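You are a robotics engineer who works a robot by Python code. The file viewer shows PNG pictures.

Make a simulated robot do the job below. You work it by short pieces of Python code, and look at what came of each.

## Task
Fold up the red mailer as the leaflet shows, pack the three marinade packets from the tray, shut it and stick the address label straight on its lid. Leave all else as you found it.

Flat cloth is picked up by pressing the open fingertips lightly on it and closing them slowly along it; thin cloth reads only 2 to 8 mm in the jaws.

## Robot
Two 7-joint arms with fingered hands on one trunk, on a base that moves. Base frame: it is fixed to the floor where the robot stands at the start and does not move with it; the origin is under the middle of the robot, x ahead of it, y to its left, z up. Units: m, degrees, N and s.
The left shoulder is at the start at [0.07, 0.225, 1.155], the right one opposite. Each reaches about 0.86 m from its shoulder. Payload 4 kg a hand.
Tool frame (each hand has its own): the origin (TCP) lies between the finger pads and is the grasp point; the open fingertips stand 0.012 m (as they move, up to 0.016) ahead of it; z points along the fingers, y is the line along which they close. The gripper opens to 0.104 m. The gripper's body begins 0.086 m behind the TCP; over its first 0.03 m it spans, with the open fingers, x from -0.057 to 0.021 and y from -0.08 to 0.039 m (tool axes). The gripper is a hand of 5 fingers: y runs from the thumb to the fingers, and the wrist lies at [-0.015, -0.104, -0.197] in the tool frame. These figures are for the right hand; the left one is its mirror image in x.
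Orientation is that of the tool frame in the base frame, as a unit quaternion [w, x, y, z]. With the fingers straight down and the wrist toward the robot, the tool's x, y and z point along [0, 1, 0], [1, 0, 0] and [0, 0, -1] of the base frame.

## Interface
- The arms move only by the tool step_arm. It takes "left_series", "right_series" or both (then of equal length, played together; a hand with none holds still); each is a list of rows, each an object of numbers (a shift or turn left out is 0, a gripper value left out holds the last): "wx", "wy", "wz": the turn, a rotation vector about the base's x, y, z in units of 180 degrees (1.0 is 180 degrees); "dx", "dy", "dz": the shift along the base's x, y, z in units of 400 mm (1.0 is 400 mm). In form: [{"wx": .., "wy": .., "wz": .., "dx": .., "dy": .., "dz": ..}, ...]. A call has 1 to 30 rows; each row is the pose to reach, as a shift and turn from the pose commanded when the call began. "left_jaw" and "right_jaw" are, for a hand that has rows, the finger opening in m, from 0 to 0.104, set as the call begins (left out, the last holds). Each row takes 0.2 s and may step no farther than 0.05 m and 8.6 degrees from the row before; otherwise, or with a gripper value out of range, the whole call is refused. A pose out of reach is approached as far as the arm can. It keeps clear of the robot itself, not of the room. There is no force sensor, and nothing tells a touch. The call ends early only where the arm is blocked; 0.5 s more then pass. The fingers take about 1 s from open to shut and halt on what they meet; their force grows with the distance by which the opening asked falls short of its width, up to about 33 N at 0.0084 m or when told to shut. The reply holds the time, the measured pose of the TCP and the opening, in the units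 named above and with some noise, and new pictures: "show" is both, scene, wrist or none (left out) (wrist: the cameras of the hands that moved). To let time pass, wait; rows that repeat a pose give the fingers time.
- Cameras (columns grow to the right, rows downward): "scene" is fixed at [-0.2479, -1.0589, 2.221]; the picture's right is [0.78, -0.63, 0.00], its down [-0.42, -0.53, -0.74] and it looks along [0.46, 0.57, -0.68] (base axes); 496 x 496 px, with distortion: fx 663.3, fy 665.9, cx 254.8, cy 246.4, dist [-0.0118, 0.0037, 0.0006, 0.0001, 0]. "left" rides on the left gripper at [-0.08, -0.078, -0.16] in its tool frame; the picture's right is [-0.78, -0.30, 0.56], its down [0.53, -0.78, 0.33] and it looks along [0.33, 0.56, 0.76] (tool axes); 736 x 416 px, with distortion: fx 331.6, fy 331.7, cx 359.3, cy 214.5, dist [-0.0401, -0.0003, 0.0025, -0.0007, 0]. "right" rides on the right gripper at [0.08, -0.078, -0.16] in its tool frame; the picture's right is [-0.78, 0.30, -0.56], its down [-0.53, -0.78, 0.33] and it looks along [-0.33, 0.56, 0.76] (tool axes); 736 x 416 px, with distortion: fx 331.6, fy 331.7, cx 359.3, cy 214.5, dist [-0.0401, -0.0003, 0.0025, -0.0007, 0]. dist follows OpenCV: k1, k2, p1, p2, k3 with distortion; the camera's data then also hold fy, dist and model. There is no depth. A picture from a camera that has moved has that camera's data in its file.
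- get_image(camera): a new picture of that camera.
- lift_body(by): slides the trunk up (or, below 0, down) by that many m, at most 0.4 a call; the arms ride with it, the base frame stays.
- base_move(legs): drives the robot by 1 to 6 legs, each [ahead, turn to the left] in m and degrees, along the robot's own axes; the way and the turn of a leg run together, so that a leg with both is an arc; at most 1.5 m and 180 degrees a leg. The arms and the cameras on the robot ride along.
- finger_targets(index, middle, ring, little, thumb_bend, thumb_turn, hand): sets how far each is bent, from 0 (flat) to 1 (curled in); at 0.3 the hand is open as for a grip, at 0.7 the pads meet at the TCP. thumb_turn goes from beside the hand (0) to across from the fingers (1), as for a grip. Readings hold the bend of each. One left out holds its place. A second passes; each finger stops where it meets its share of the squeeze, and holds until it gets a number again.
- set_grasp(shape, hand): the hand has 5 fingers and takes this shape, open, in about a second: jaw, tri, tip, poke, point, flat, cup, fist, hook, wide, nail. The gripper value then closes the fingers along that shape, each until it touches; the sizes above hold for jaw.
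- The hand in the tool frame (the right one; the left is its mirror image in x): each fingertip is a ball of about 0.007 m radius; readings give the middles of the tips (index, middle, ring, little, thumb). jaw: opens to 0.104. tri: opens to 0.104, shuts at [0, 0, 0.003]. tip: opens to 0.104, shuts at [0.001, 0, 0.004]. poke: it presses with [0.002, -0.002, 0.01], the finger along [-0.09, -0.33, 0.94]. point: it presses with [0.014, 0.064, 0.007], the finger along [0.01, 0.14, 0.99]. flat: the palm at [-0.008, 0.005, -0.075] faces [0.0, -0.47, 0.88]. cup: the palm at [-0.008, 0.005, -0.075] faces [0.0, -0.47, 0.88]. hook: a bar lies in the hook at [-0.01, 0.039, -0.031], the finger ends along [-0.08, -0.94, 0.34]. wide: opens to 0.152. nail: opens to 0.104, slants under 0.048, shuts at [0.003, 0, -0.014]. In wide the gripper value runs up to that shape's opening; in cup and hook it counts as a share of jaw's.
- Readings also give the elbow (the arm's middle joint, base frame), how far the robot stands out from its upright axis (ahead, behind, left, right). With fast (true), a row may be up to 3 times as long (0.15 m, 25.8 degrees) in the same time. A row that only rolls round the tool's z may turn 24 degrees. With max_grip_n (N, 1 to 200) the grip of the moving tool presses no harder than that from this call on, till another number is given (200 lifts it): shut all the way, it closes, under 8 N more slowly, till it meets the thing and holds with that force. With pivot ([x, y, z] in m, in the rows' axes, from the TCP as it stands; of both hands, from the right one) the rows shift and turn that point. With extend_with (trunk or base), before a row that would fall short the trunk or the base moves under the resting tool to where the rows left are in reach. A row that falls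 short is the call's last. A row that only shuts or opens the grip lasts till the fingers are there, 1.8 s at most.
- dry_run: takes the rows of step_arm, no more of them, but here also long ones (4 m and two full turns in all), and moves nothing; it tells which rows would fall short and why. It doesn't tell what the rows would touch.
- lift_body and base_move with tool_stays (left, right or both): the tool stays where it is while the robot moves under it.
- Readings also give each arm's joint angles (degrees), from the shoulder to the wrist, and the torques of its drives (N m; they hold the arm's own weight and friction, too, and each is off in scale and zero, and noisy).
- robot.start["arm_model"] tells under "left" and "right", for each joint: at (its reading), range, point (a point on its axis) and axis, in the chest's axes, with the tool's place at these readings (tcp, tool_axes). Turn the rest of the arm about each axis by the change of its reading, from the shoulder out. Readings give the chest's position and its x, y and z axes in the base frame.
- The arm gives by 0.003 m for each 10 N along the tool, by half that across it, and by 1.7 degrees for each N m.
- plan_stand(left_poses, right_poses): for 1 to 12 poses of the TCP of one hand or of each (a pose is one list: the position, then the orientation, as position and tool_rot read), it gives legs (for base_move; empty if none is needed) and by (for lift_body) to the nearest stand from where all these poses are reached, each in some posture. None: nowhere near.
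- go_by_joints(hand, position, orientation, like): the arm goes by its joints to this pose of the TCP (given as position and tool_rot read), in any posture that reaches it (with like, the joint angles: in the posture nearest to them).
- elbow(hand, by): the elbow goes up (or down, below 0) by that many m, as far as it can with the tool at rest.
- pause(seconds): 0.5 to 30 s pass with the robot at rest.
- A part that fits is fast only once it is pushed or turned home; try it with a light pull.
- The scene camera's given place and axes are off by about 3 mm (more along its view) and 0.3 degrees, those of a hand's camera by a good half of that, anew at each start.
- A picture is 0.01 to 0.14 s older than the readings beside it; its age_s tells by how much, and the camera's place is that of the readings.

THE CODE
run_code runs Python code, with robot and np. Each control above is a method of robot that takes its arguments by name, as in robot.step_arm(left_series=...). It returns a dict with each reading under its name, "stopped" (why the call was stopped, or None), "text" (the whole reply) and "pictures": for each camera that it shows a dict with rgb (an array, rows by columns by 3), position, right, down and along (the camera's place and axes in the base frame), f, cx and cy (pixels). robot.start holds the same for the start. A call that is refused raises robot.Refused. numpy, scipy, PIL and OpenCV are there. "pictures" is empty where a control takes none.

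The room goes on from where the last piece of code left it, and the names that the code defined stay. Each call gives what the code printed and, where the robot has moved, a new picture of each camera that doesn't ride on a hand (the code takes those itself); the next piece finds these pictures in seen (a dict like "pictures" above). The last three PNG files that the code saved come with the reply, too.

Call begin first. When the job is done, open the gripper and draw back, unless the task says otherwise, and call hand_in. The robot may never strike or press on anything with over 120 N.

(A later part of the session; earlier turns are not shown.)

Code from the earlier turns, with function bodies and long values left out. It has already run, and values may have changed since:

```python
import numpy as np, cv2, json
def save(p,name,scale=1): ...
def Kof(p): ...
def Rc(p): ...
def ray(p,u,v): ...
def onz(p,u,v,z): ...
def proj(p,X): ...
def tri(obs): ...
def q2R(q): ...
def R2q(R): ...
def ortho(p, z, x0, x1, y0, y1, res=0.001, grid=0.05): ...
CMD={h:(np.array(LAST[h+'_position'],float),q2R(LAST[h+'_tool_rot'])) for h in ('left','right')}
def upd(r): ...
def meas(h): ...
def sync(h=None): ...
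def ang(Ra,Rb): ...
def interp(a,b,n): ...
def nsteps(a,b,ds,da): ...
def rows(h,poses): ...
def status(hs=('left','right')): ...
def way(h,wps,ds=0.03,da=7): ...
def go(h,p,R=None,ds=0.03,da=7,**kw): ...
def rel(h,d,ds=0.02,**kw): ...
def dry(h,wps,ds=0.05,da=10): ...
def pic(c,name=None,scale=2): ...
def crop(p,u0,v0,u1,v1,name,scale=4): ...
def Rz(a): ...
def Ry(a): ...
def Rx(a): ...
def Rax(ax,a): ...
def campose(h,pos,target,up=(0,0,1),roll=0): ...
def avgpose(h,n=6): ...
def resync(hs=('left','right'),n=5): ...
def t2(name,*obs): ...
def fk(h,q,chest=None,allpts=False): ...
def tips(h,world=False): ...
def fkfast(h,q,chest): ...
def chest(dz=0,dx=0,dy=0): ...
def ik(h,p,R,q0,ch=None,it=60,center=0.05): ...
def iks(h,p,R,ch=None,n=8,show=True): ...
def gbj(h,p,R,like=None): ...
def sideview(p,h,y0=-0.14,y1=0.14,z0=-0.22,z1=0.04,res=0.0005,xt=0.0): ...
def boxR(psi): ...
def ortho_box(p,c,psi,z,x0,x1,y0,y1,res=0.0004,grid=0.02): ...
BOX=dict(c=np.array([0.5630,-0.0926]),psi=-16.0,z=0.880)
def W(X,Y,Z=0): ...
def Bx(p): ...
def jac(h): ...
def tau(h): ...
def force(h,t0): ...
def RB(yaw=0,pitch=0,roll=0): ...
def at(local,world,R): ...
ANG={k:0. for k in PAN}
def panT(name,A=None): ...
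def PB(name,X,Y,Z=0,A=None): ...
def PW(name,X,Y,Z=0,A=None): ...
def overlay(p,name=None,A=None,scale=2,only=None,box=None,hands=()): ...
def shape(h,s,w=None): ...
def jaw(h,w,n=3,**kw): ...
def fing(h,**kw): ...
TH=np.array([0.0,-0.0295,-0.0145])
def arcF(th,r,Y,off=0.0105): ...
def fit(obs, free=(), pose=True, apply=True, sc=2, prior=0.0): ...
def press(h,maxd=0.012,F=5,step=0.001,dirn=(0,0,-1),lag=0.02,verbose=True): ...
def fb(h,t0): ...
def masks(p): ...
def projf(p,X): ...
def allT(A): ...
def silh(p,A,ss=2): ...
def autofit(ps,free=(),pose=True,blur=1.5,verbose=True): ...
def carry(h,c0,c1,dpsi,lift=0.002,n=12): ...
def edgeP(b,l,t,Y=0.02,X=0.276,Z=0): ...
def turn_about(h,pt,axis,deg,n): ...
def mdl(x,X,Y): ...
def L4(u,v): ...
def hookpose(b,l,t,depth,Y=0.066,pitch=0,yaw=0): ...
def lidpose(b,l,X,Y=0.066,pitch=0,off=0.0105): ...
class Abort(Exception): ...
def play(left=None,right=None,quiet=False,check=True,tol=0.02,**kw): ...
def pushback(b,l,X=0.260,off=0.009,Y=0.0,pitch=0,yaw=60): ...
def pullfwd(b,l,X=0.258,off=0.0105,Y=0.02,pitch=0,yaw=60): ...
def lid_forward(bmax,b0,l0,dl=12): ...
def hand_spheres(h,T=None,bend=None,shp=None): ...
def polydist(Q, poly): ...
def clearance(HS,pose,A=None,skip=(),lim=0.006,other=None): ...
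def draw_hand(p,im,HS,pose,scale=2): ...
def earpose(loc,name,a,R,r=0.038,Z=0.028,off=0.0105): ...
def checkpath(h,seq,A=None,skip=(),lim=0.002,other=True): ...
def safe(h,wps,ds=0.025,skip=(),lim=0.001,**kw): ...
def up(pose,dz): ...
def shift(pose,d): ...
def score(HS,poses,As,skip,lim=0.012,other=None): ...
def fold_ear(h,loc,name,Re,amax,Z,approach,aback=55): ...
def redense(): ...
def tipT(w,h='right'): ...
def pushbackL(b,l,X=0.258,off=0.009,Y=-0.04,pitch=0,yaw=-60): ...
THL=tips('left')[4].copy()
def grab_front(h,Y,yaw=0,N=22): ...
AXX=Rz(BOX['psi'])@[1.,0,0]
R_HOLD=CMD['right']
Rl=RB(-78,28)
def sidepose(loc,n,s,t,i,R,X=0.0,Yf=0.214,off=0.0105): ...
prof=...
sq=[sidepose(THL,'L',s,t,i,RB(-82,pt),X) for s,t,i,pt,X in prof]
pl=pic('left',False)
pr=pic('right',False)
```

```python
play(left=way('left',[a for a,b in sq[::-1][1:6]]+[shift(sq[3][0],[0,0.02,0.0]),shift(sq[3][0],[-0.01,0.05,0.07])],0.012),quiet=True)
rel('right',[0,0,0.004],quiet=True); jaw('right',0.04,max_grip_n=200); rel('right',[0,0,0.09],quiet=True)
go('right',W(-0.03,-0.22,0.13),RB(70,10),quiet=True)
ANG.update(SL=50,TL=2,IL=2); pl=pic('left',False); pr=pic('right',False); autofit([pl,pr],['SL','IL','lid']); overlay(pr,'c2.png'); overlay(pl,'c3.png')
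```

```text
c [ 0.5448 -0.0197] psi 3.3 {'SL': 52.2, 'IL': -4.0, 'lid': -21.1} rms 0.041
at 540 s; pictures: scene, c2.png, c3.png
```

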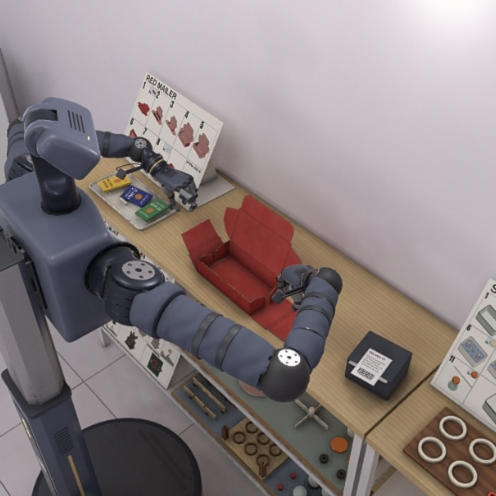

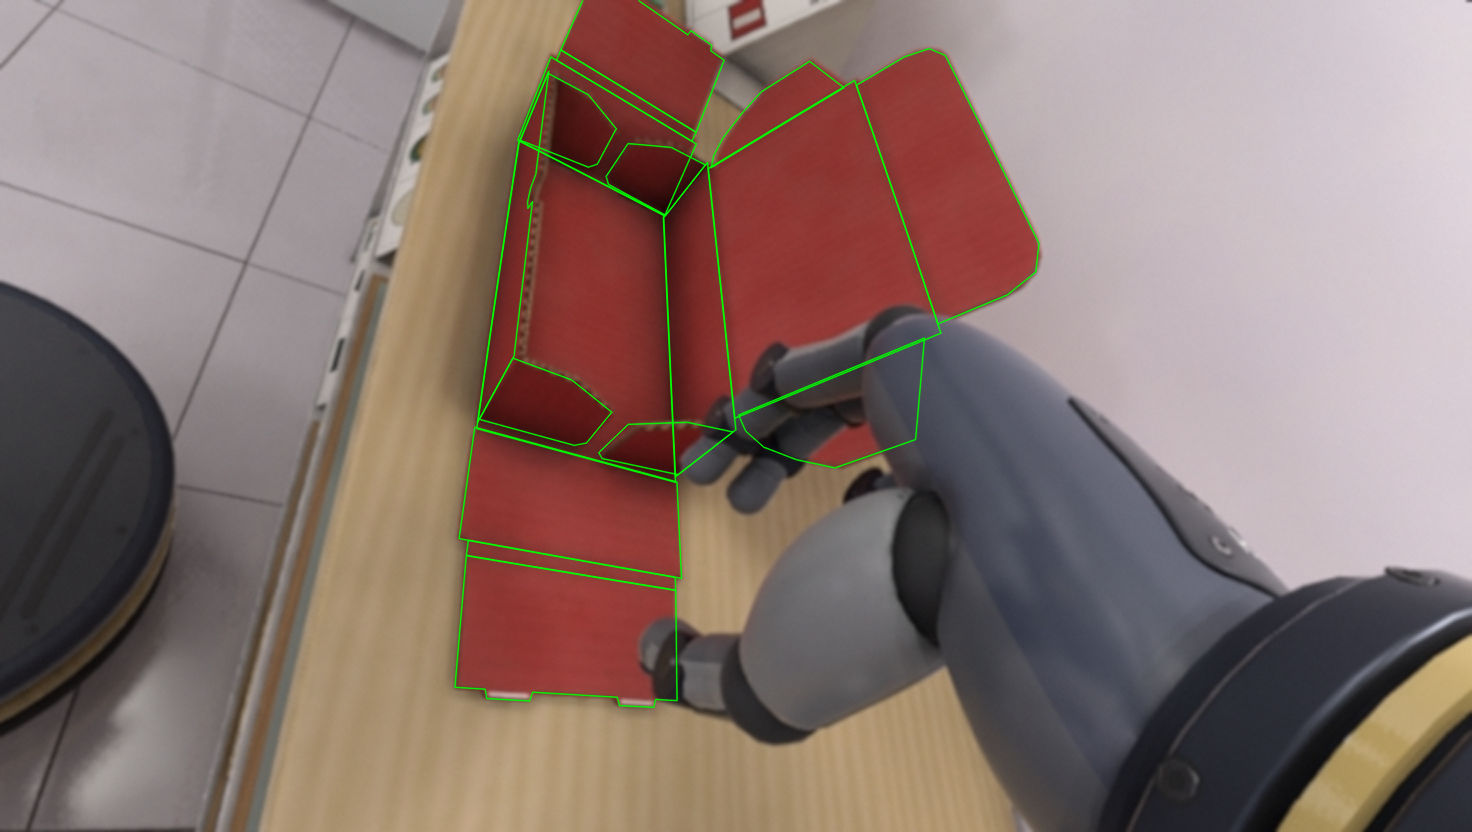

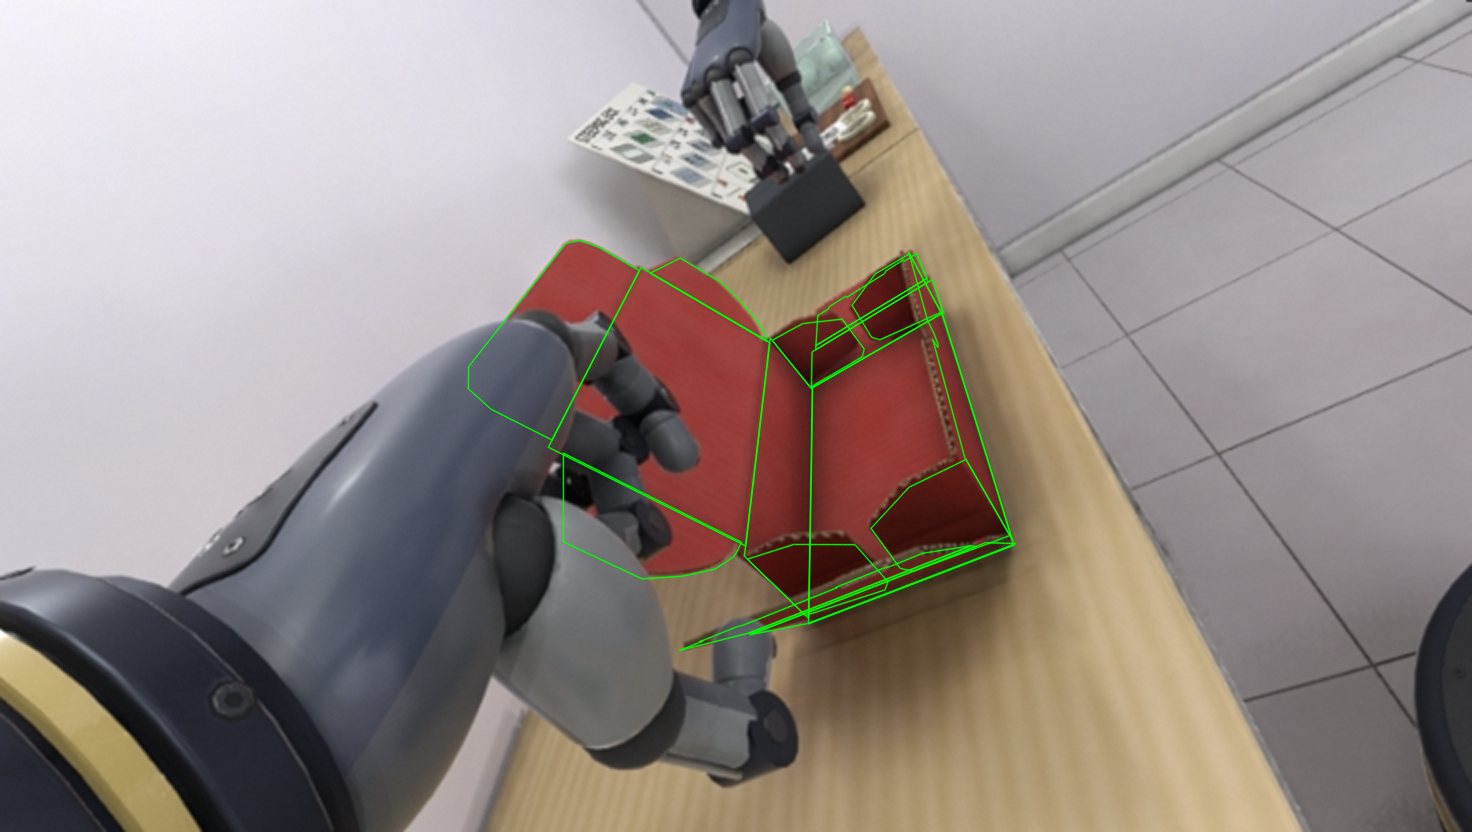

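```python
print(prof)
print(BOX, ANG)
status()
```

```text
[(12, 3, 3, 28, -0.018), (20, 5, 5, 28, -0.016), (30, 7, 7, 28, -0.012), (40, 8, 8, 28, -0.008), (50, 9, 9, 28, -0.004), (60, 9, 9, 30, 0), (70, 9, 9, 32, 0.004), (80, 9, 9, 35, 0.008), (88, 9, 9, 38, 0.01)]
{'c': array([ 0.5448, -0.0197]), 'psi': np.float64(3.3277168799748265), 'z': 0.8825} {'base': 0.0, 'F': 85, 'B': 91, 'lid': np.float64(-21.08695548091943), 'tuck': 0, 'wingL': 0.0, 'eBL': 87, 'eFL': 87, 'SL': np.float64(52.168157280946765), 'TL': 2, 'IL': np.float64(-4.0136724488624385), 'wingR': 0.0, 'eBR': 87, 'eFR': 87, 'SR': 0.0, 'TR': 0.0, 'IR': 0.0}
left p [0.5171 0.1847 1.0201] err [-0.9499 -1.1159 -1.3279] ang 0.3 w 0.0482 q [55.0, 70.6, -73.4, 106.6, 140.5, -41.3, -80.5]
right p [ 0.5302 -0.2392  1.0124] err [ 1.055   0.4421 -0.1   ] ang 0.3 w 0.0417 q [71.7, 72.1, -85.8, 106.3, 119.9, -46.4, -58.0]
at 540 s; pictures: none, as the robot has not moved
```

```python
ps=pic('scene',False); pl=pic('left',False); pr=pic('right',False)
overlay(pl,'l.png',hands=('left',)); overlay(pr,'r.png',hands=('right',)); save(ps,'s.png') if False else crop(ps,100,100,420,400,'s.png',3)
```

```text
at 540 s; pictures: l.png, r.png, s.png
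```

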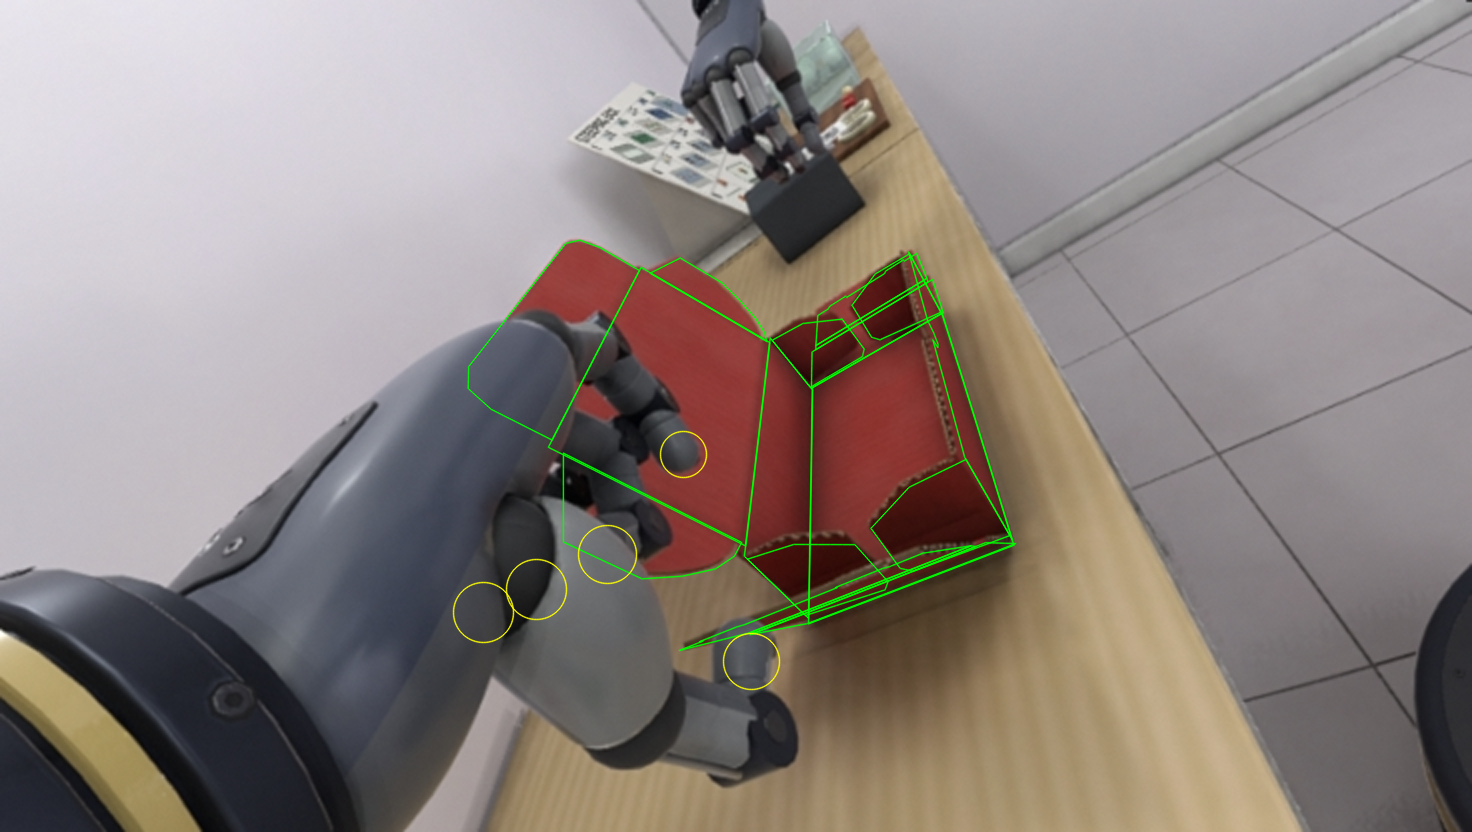

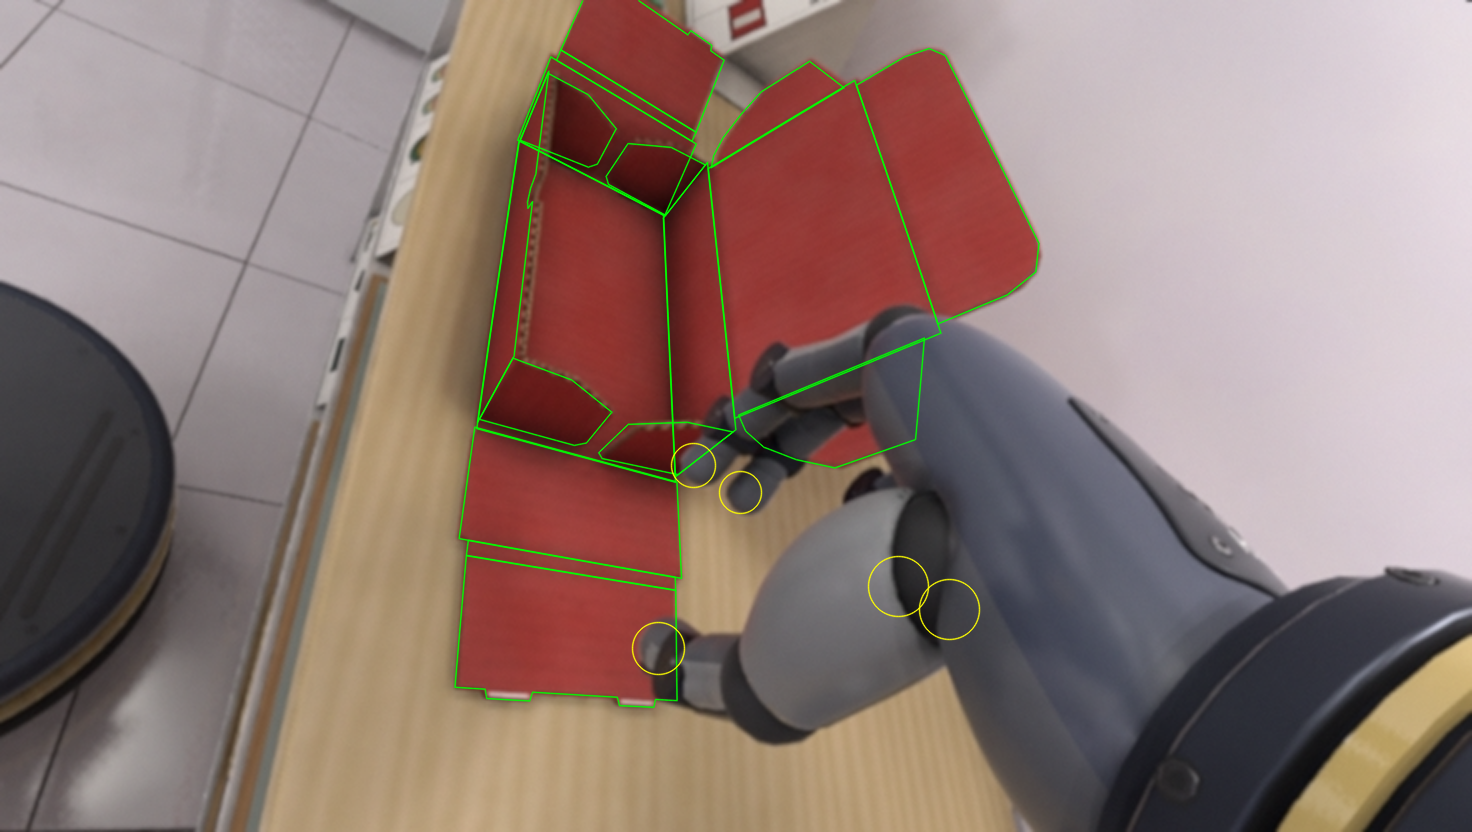

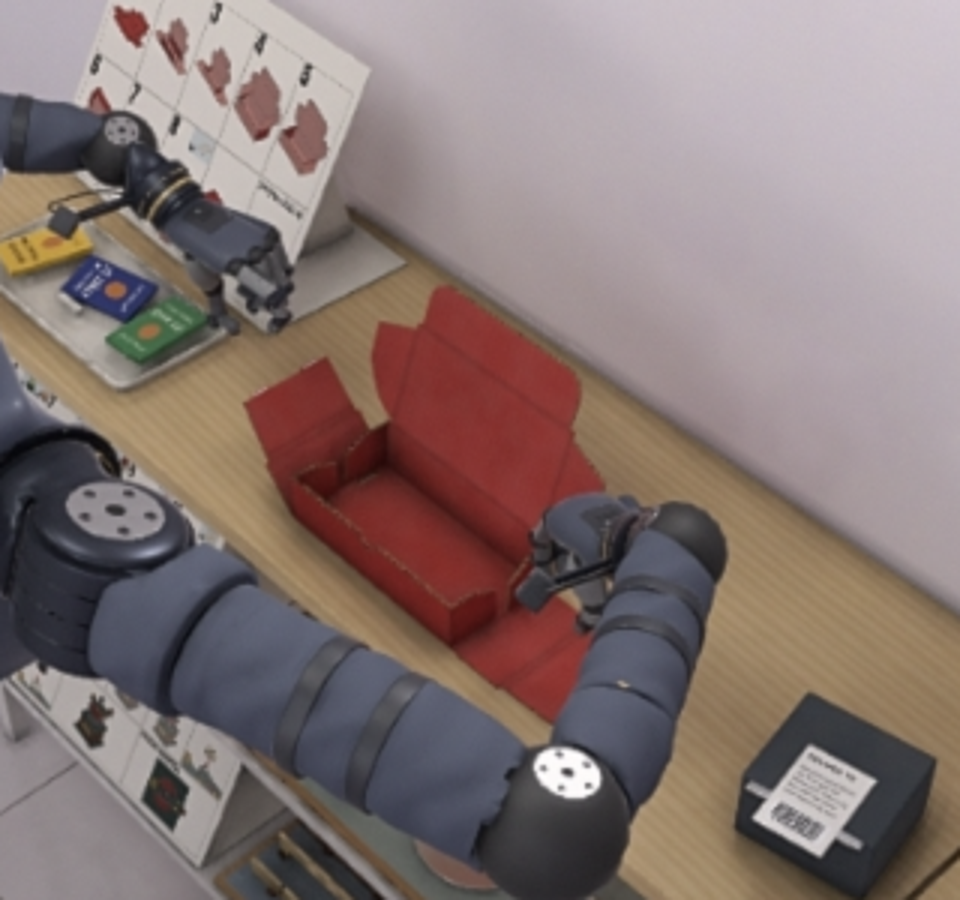

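```python
ANG['F']=90
print(TH,THL)
rel('left',[0,0,0.02],quiet=True)
shape('left','tri',0.04)
g=PW('F',-0.057-0.036,0.045,-0.001)
for yaw in (0,-10,-20):
    Rg=RB(yaw,0)
    wps=[(W(-0.05,0.12,0.17),RB(-45,10)),(g+[0,0,0.09],Rg),(g,Rg)]
    print(yaw,checkpath('left',way('left',wps,0.006,3),lim=0.004))
```

```text
[ 0.     -0.0295 -0.0145] [-0.001  -0.0327 -0.0148]
0 {}
-10 {}
-20 {}
at 544 s; pictures: scene
```

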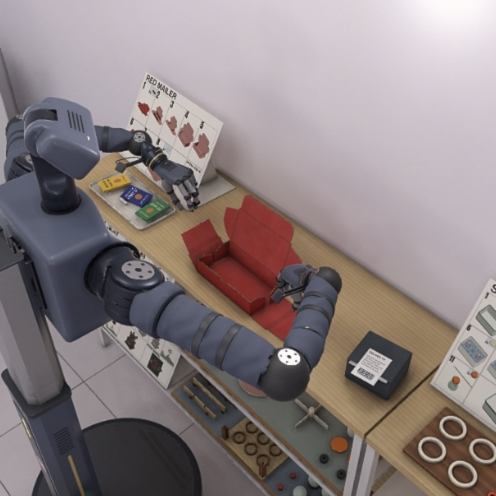

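```python
Rg=RB(0,0)
safe('left',[(W(-0.03,0.12,0.15),RB(-45,10)),(g+[0,0,0.07],Rg)],ds=0.025)
safe('left',[(g,Rg)],ds=0.02)
pl=pic('left',False); overlay(pl,'l.png',hands=('left',))
```

```text
left p [0.482  0.02   0.9901] err [-2.3338 -1.827   1.6   ] ang 0.1 w 0.0375 q [61.3, 22.8, -84.0, 125.1, 27.4, -105.3, 93.0]
left p [0.4839 0.0189 0.92  ] err [-0.4338 -2.927   1.5   ] ang 0.2 w 0.0375 q [55.8, 23.5, -91.0, 118.4, 18.5, -96.3, 94.8]
at 549 s; pictures: scene, l.png
```

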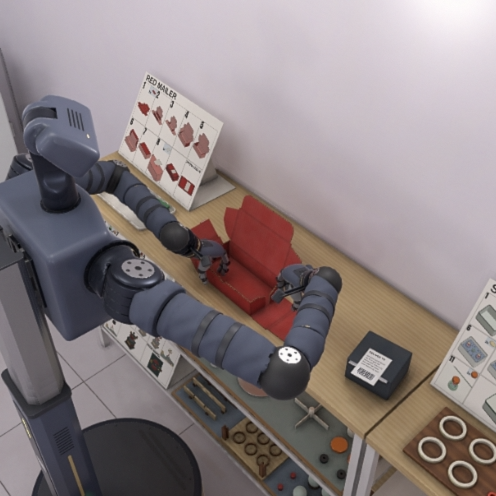

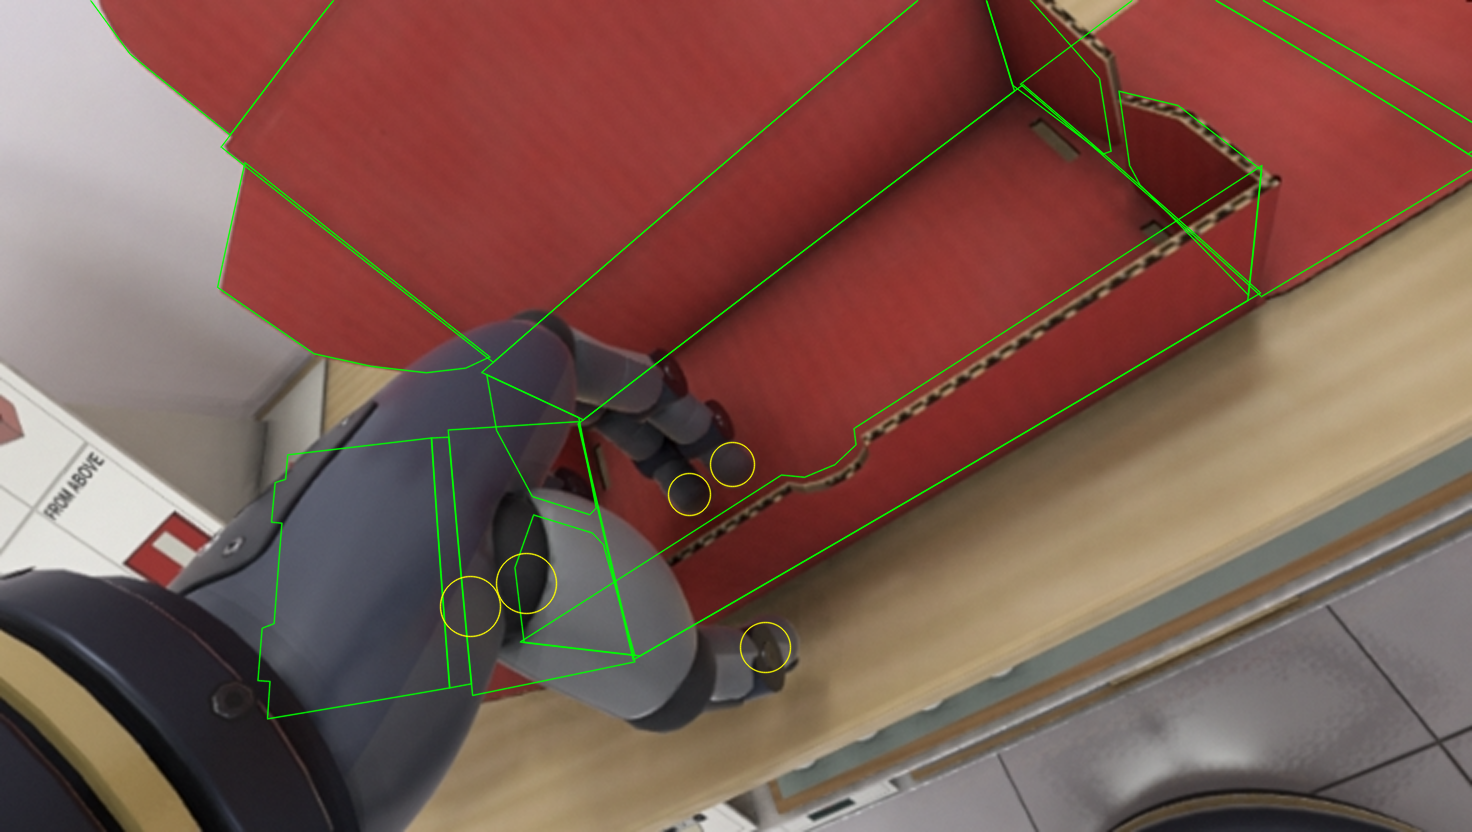

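```python
ANG['F']=87
jaw('left',0.0,n=2,max_grip_n=22); status(['left'])
shape('right','nail',0.048); print(tips('right'))
TH=np.array(tips('right'))[4]
Rr=RB(78,28)
p1=at(TH,W(-0.03,-0.262,0.08),Rr); p2=at(TH,W(-0.03,-0.255,0.0095),Rr)
print(checkpath('right',way('right',[p1,p2],0.006,3),lim=0.004))
safe('right',[p1],ds=0.025)
pl=pic('left',False); pr=pic('right',False); overlay(pl,'l.png',hands=('left',)); overlay(pr,'r.png',hands=('right',))
```

```text
left p [0.484  0.0192 0.9203] err [-0.3338 -2.627   1.8   ] ang 0.1 w 0.0001 q [55.8, 23.5, -91.0, 118.4, 18.5, -96.4, 94.9]
[[ 0.0008  0.0307 -0.0134]
 [-0.0093 -0.0045 -0.0472]
 [-0.0252 -0.0073 -0.0551]
 [-0.0371 -0.0083 -0.0619]
 [ 0.0005 -0.0325 -0.0143]]
{('thumb_d', 'table'): (2.7, 20), ('thumb_m', 'table'): (2.2, 20)}
right p [ 0.5368 -0.2465  0.9621] err [ 0.8596  1.6011 -3.0317] ang 0.2 w 0.0484 q [53.2, 67.3, -77.4, 88.4, 150.4, -53.7, -99.5]
at 555 s; pictures: scene, l.png, r.png
```

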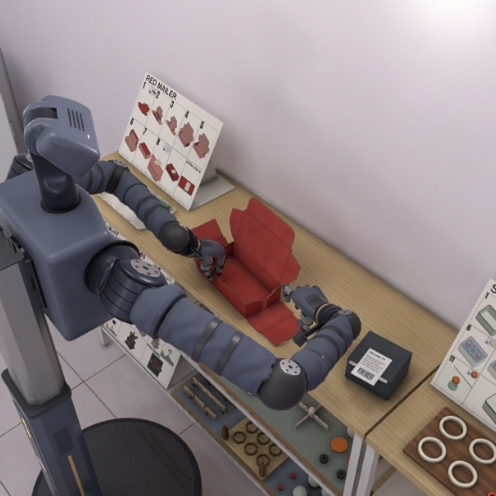

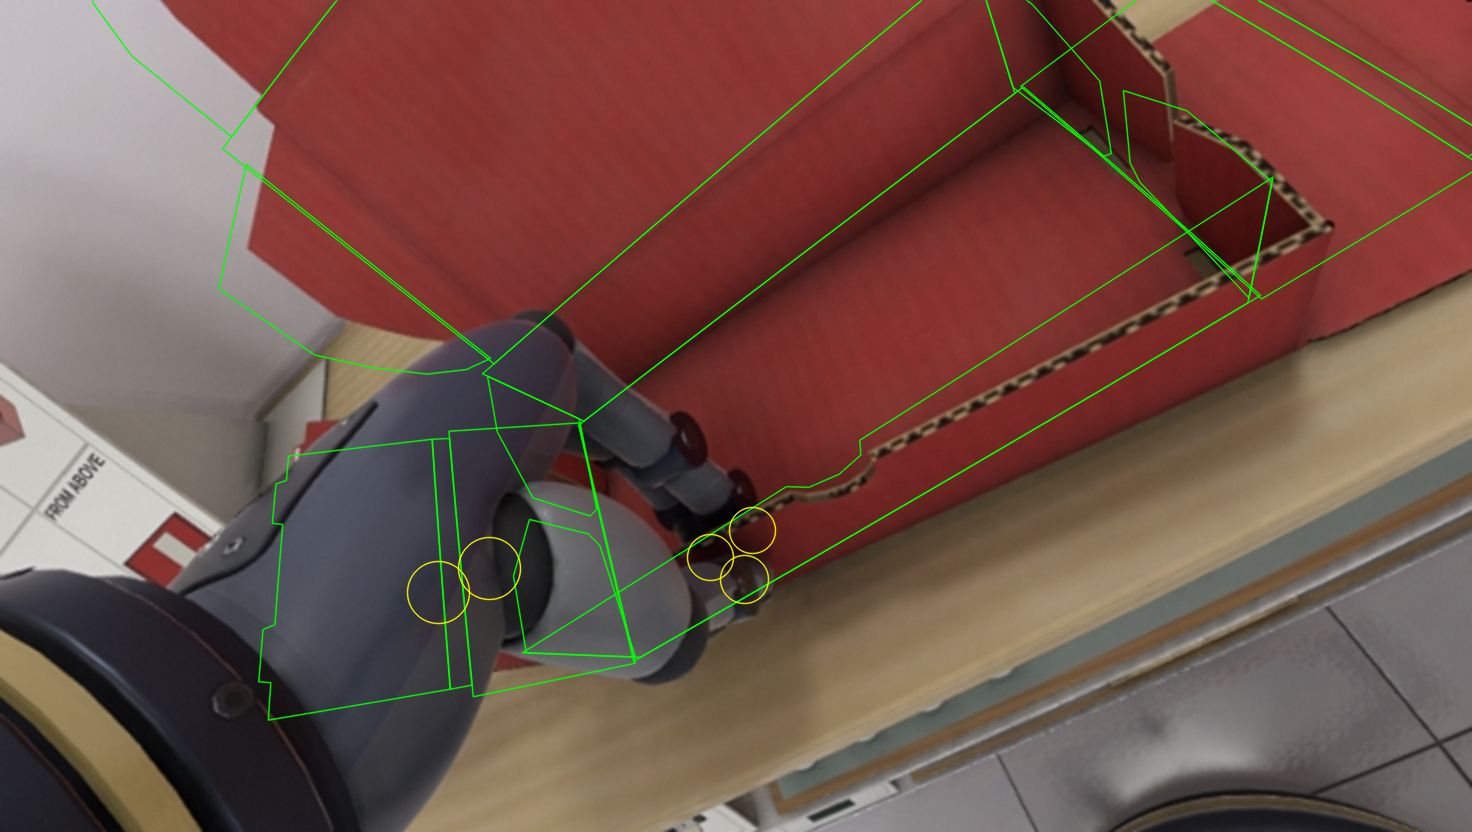

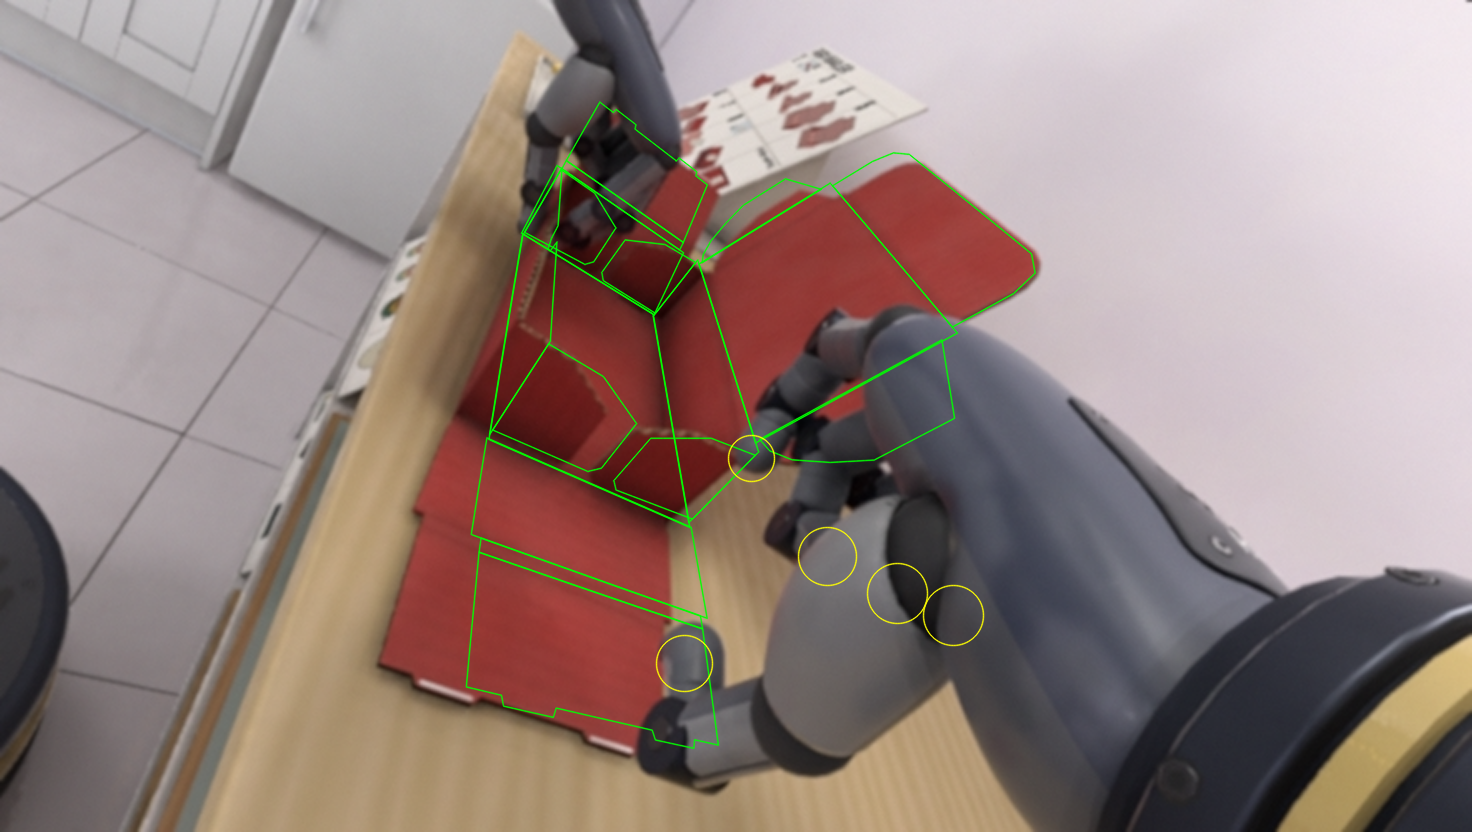

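```python
BOX['psi']=-2; BOX['c']=np.array([0.541,-0.025])
autofit([pl,pr],['F','lid','SR'])
overlay(pl,'l.png',hands=('left',)); overlay(pr,'r.png',hands=('right',));
```

```text
c [ 0.5379 -0.0281] psi -2.2 {'F': 87.9, 'lid': -21.5, 'SR': 1.8} rms 0.063
at 555 s; pictures: l.png, r.png
```

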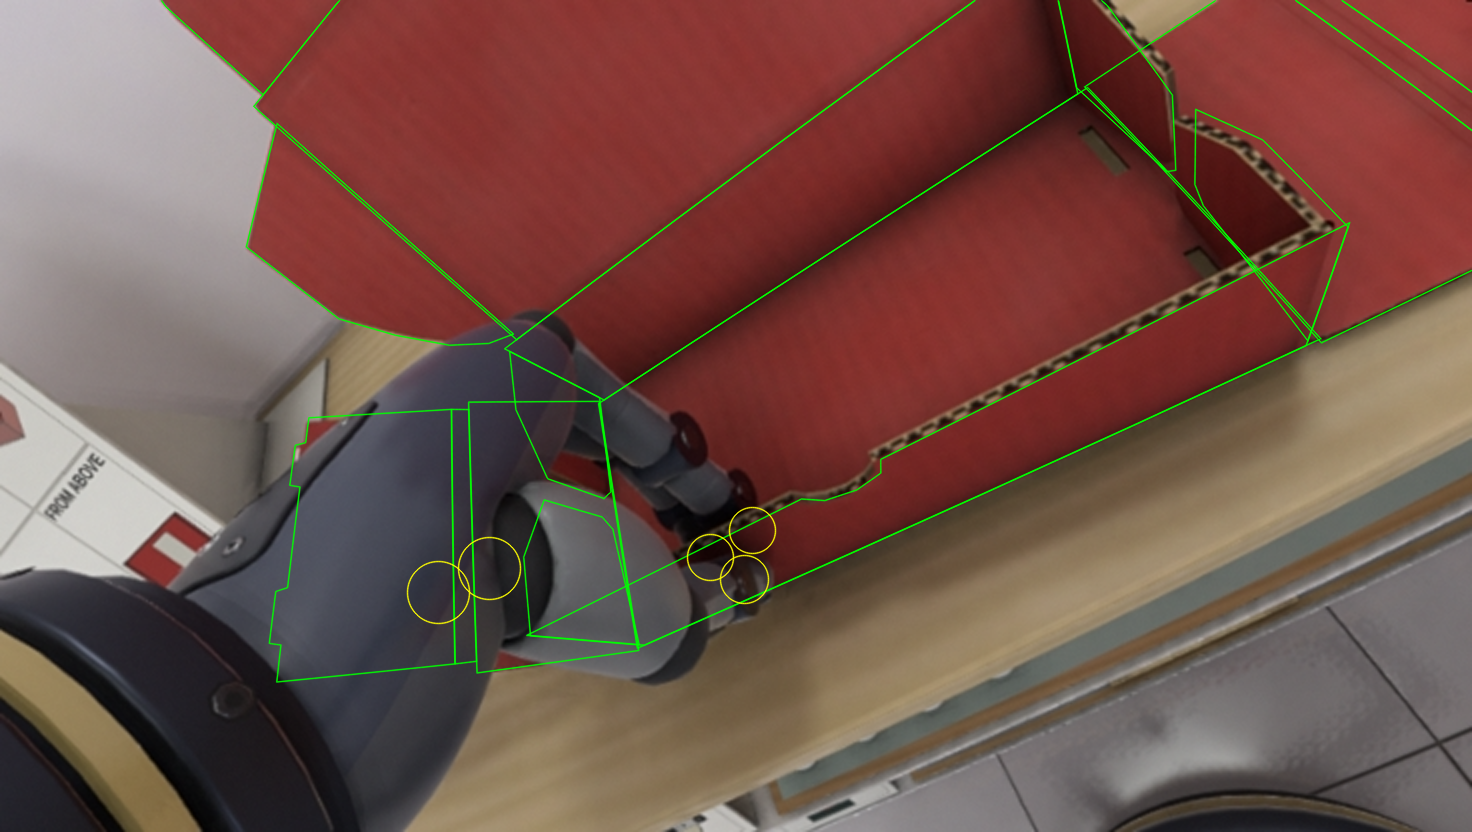

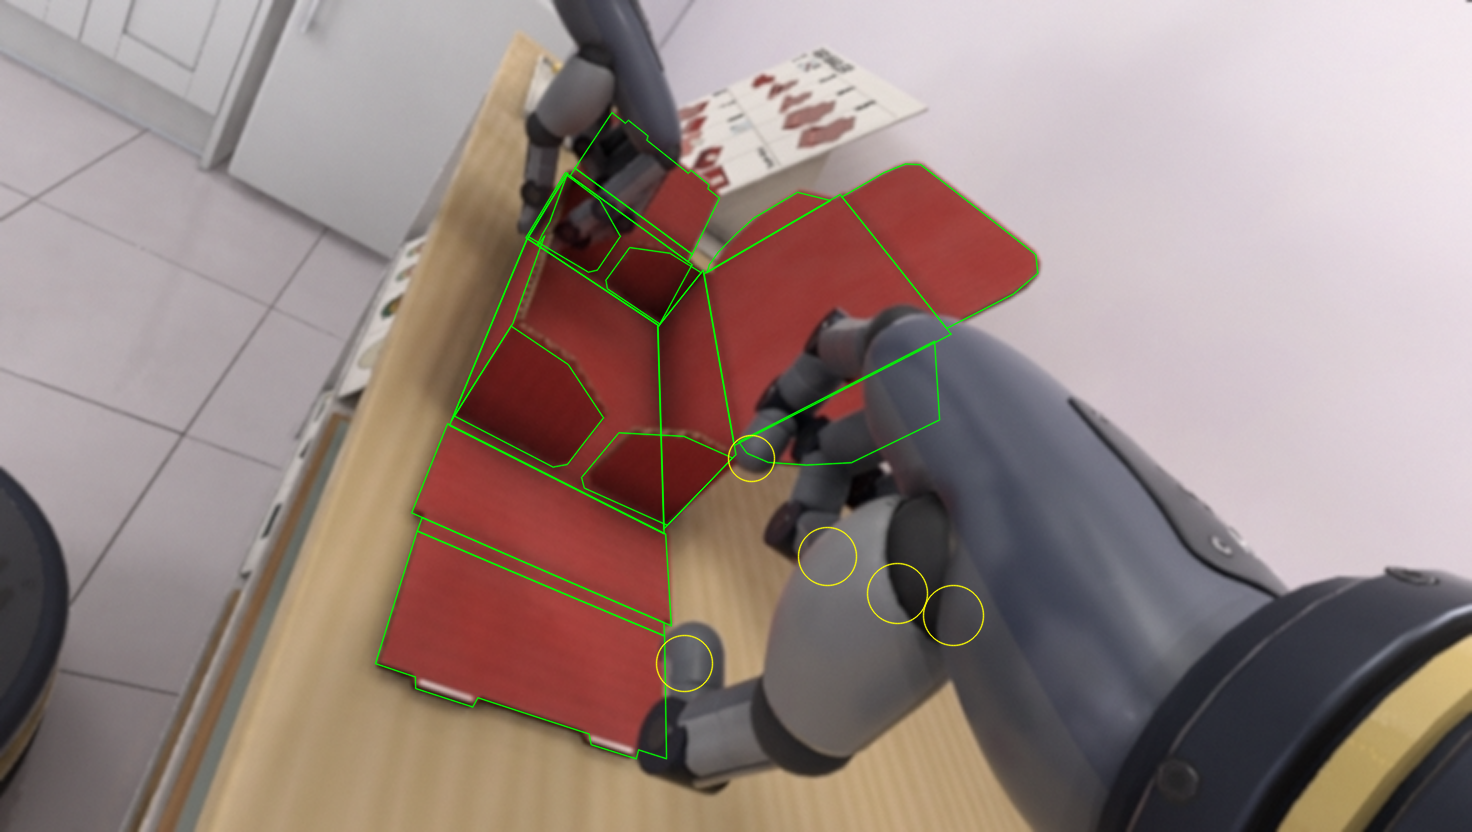

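```python
ANG['SR']=0
Rr=RB(78,28)
p2=at(TH,W(-0.03,-0.257,0.0125),Rr)
safe('right',[at(TH,W(-0.03,-0.262,0.05),Rr),p2],ds=0.02)
L0=CMD['left']
axX=Rz(BOX['psi'])@np.array([1.,0,0])
seq=turn_about('left',W(0,0.113,-0.002),axX,-5,4)
play(left=seq)
pl=pic('left',False); pr=pic('right',False); overlay(pl,'l.png',hands=('left',)); overlay(pr,'r.png',hands=('right',));
print(tips('right',True)-[0,0,BOX['z']])
```

```text
right p [ 0.5077 -0.2489  0.8971] err [ 0.3065  0.6941 -0.5317] ang 0.1 w 0.0484 q [32.9, 66.6, -64.4, 89.2, 148.8, -46.7, -105.3]
left p [0.4824 0.0243 0.9245] err [-2.0678 -1.0841  0.4701] ang 0.4 w 0.0001 q [54.6, 27.7, -89.5, 121.6, 17.9, -91.8, 96.1]
[[ 0.512  -0.2286  0.041 ]
 [ 0.5102 -0.2765  0.0544]
 [ 0.524  -0.2864  0.0601]
 [ 0.5346 -0.2933  0.0657]
 [ 0.4984 -0.2832  0.0122]]
at 558 s; pictures: scene, l.png, r.png
```

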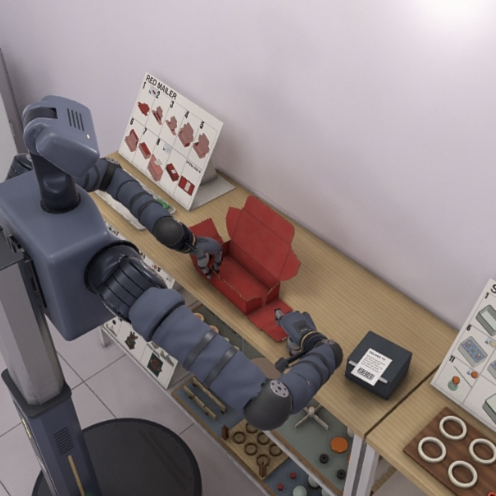

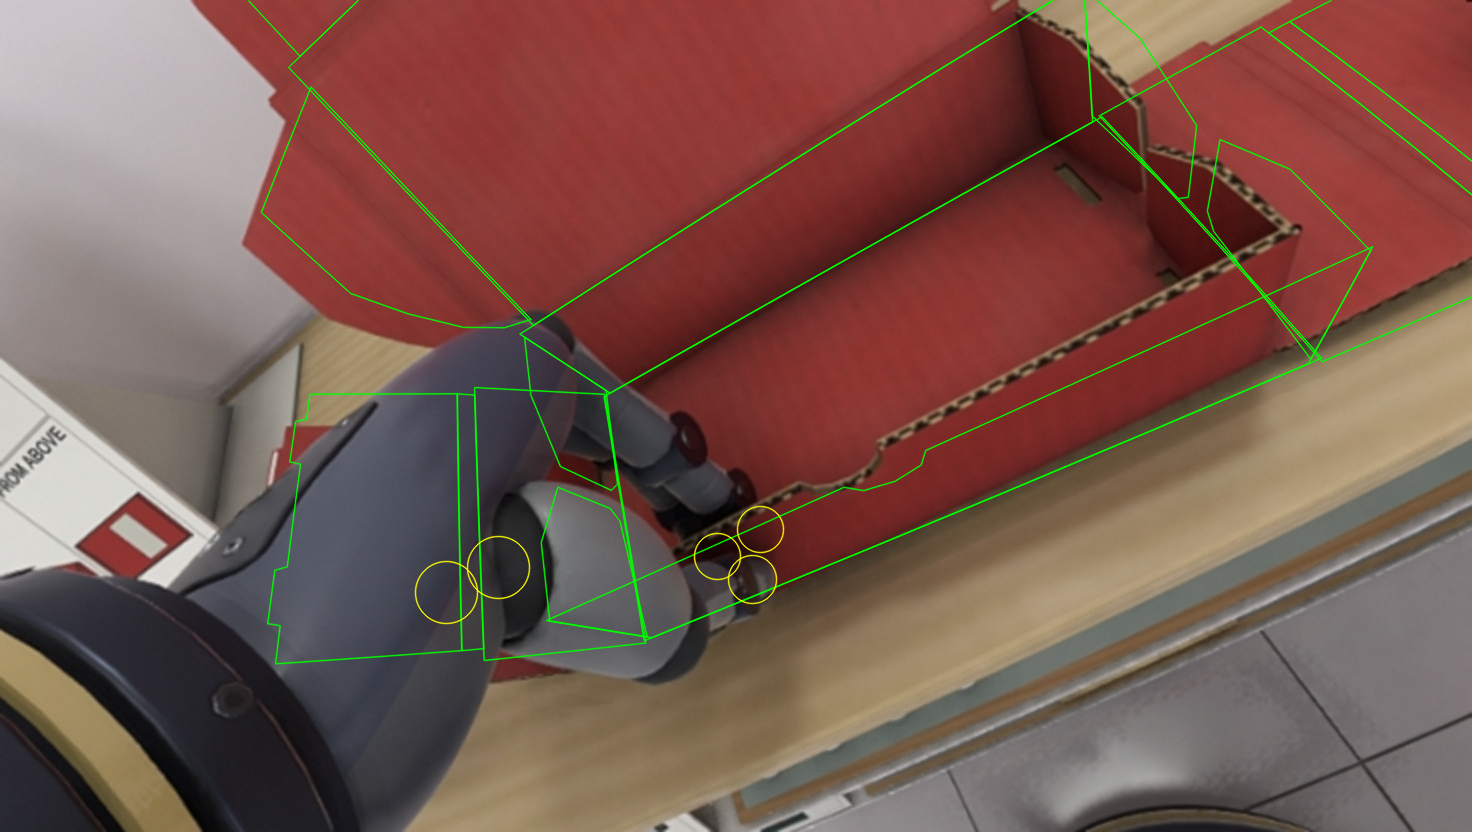

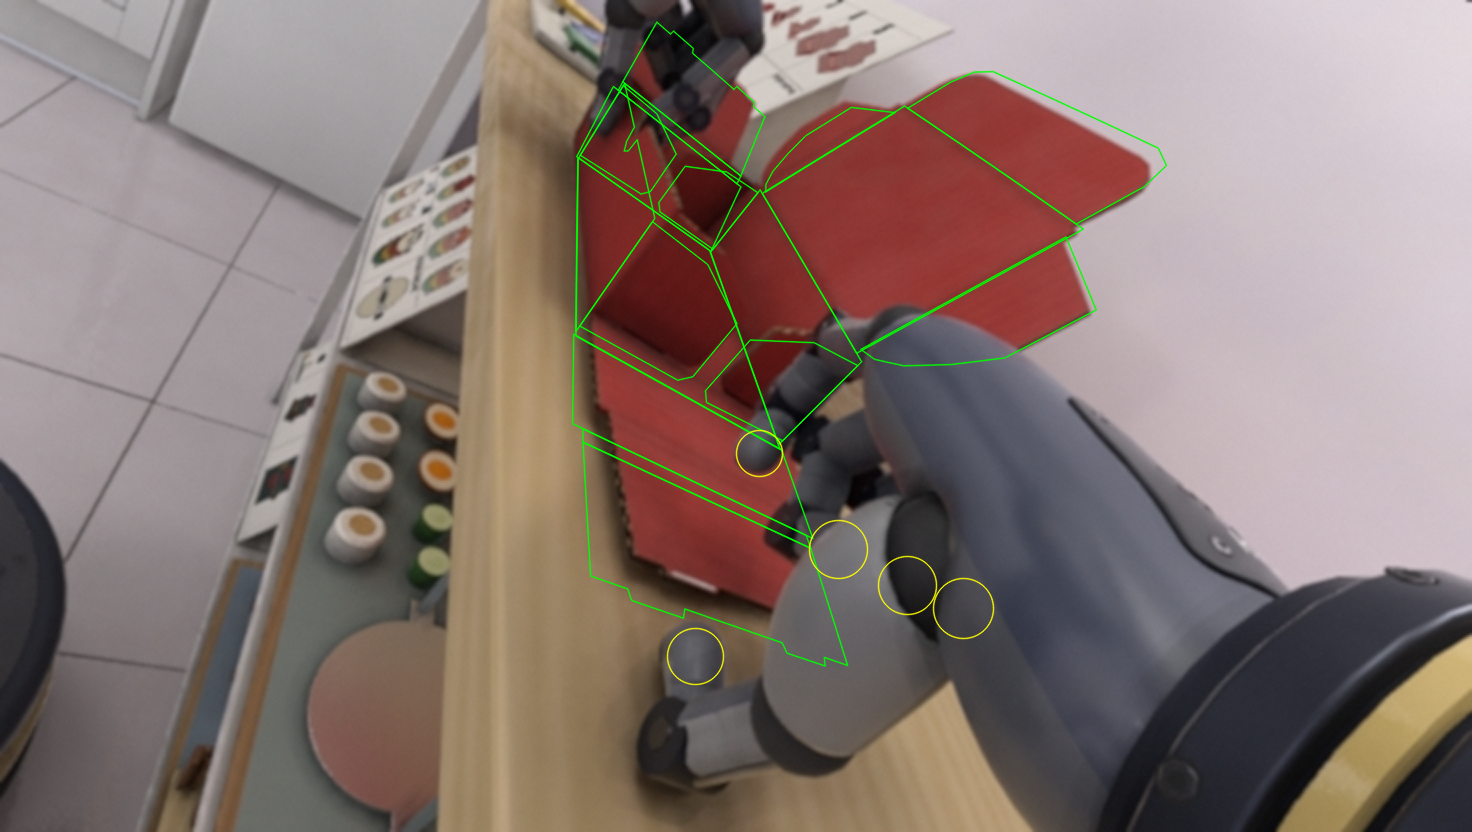

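```python
seq=turn_about('left',W(0,0.113,-0.002),axX,-3,3)
play(left=seq)
pr=pic('right',False); overlay(pr,'r.png',hands=('right',),scale=3,box=(230,120,500,400));
ps=pic('scene',False); overlay(ps,'s.png',scale=6,box=(170,180,340,360),hands=('right',));
```

```text
left p [0.4828 0.0274 0.9282] err [-1.7568 -0.345   1.0085] ang 0.3 w 0.0001 q [53.9, 29.9, -88.2, 122.9, 18.0, -89.2, 96.8]
at 559 s; pictures: scene, r.png, s.png
```

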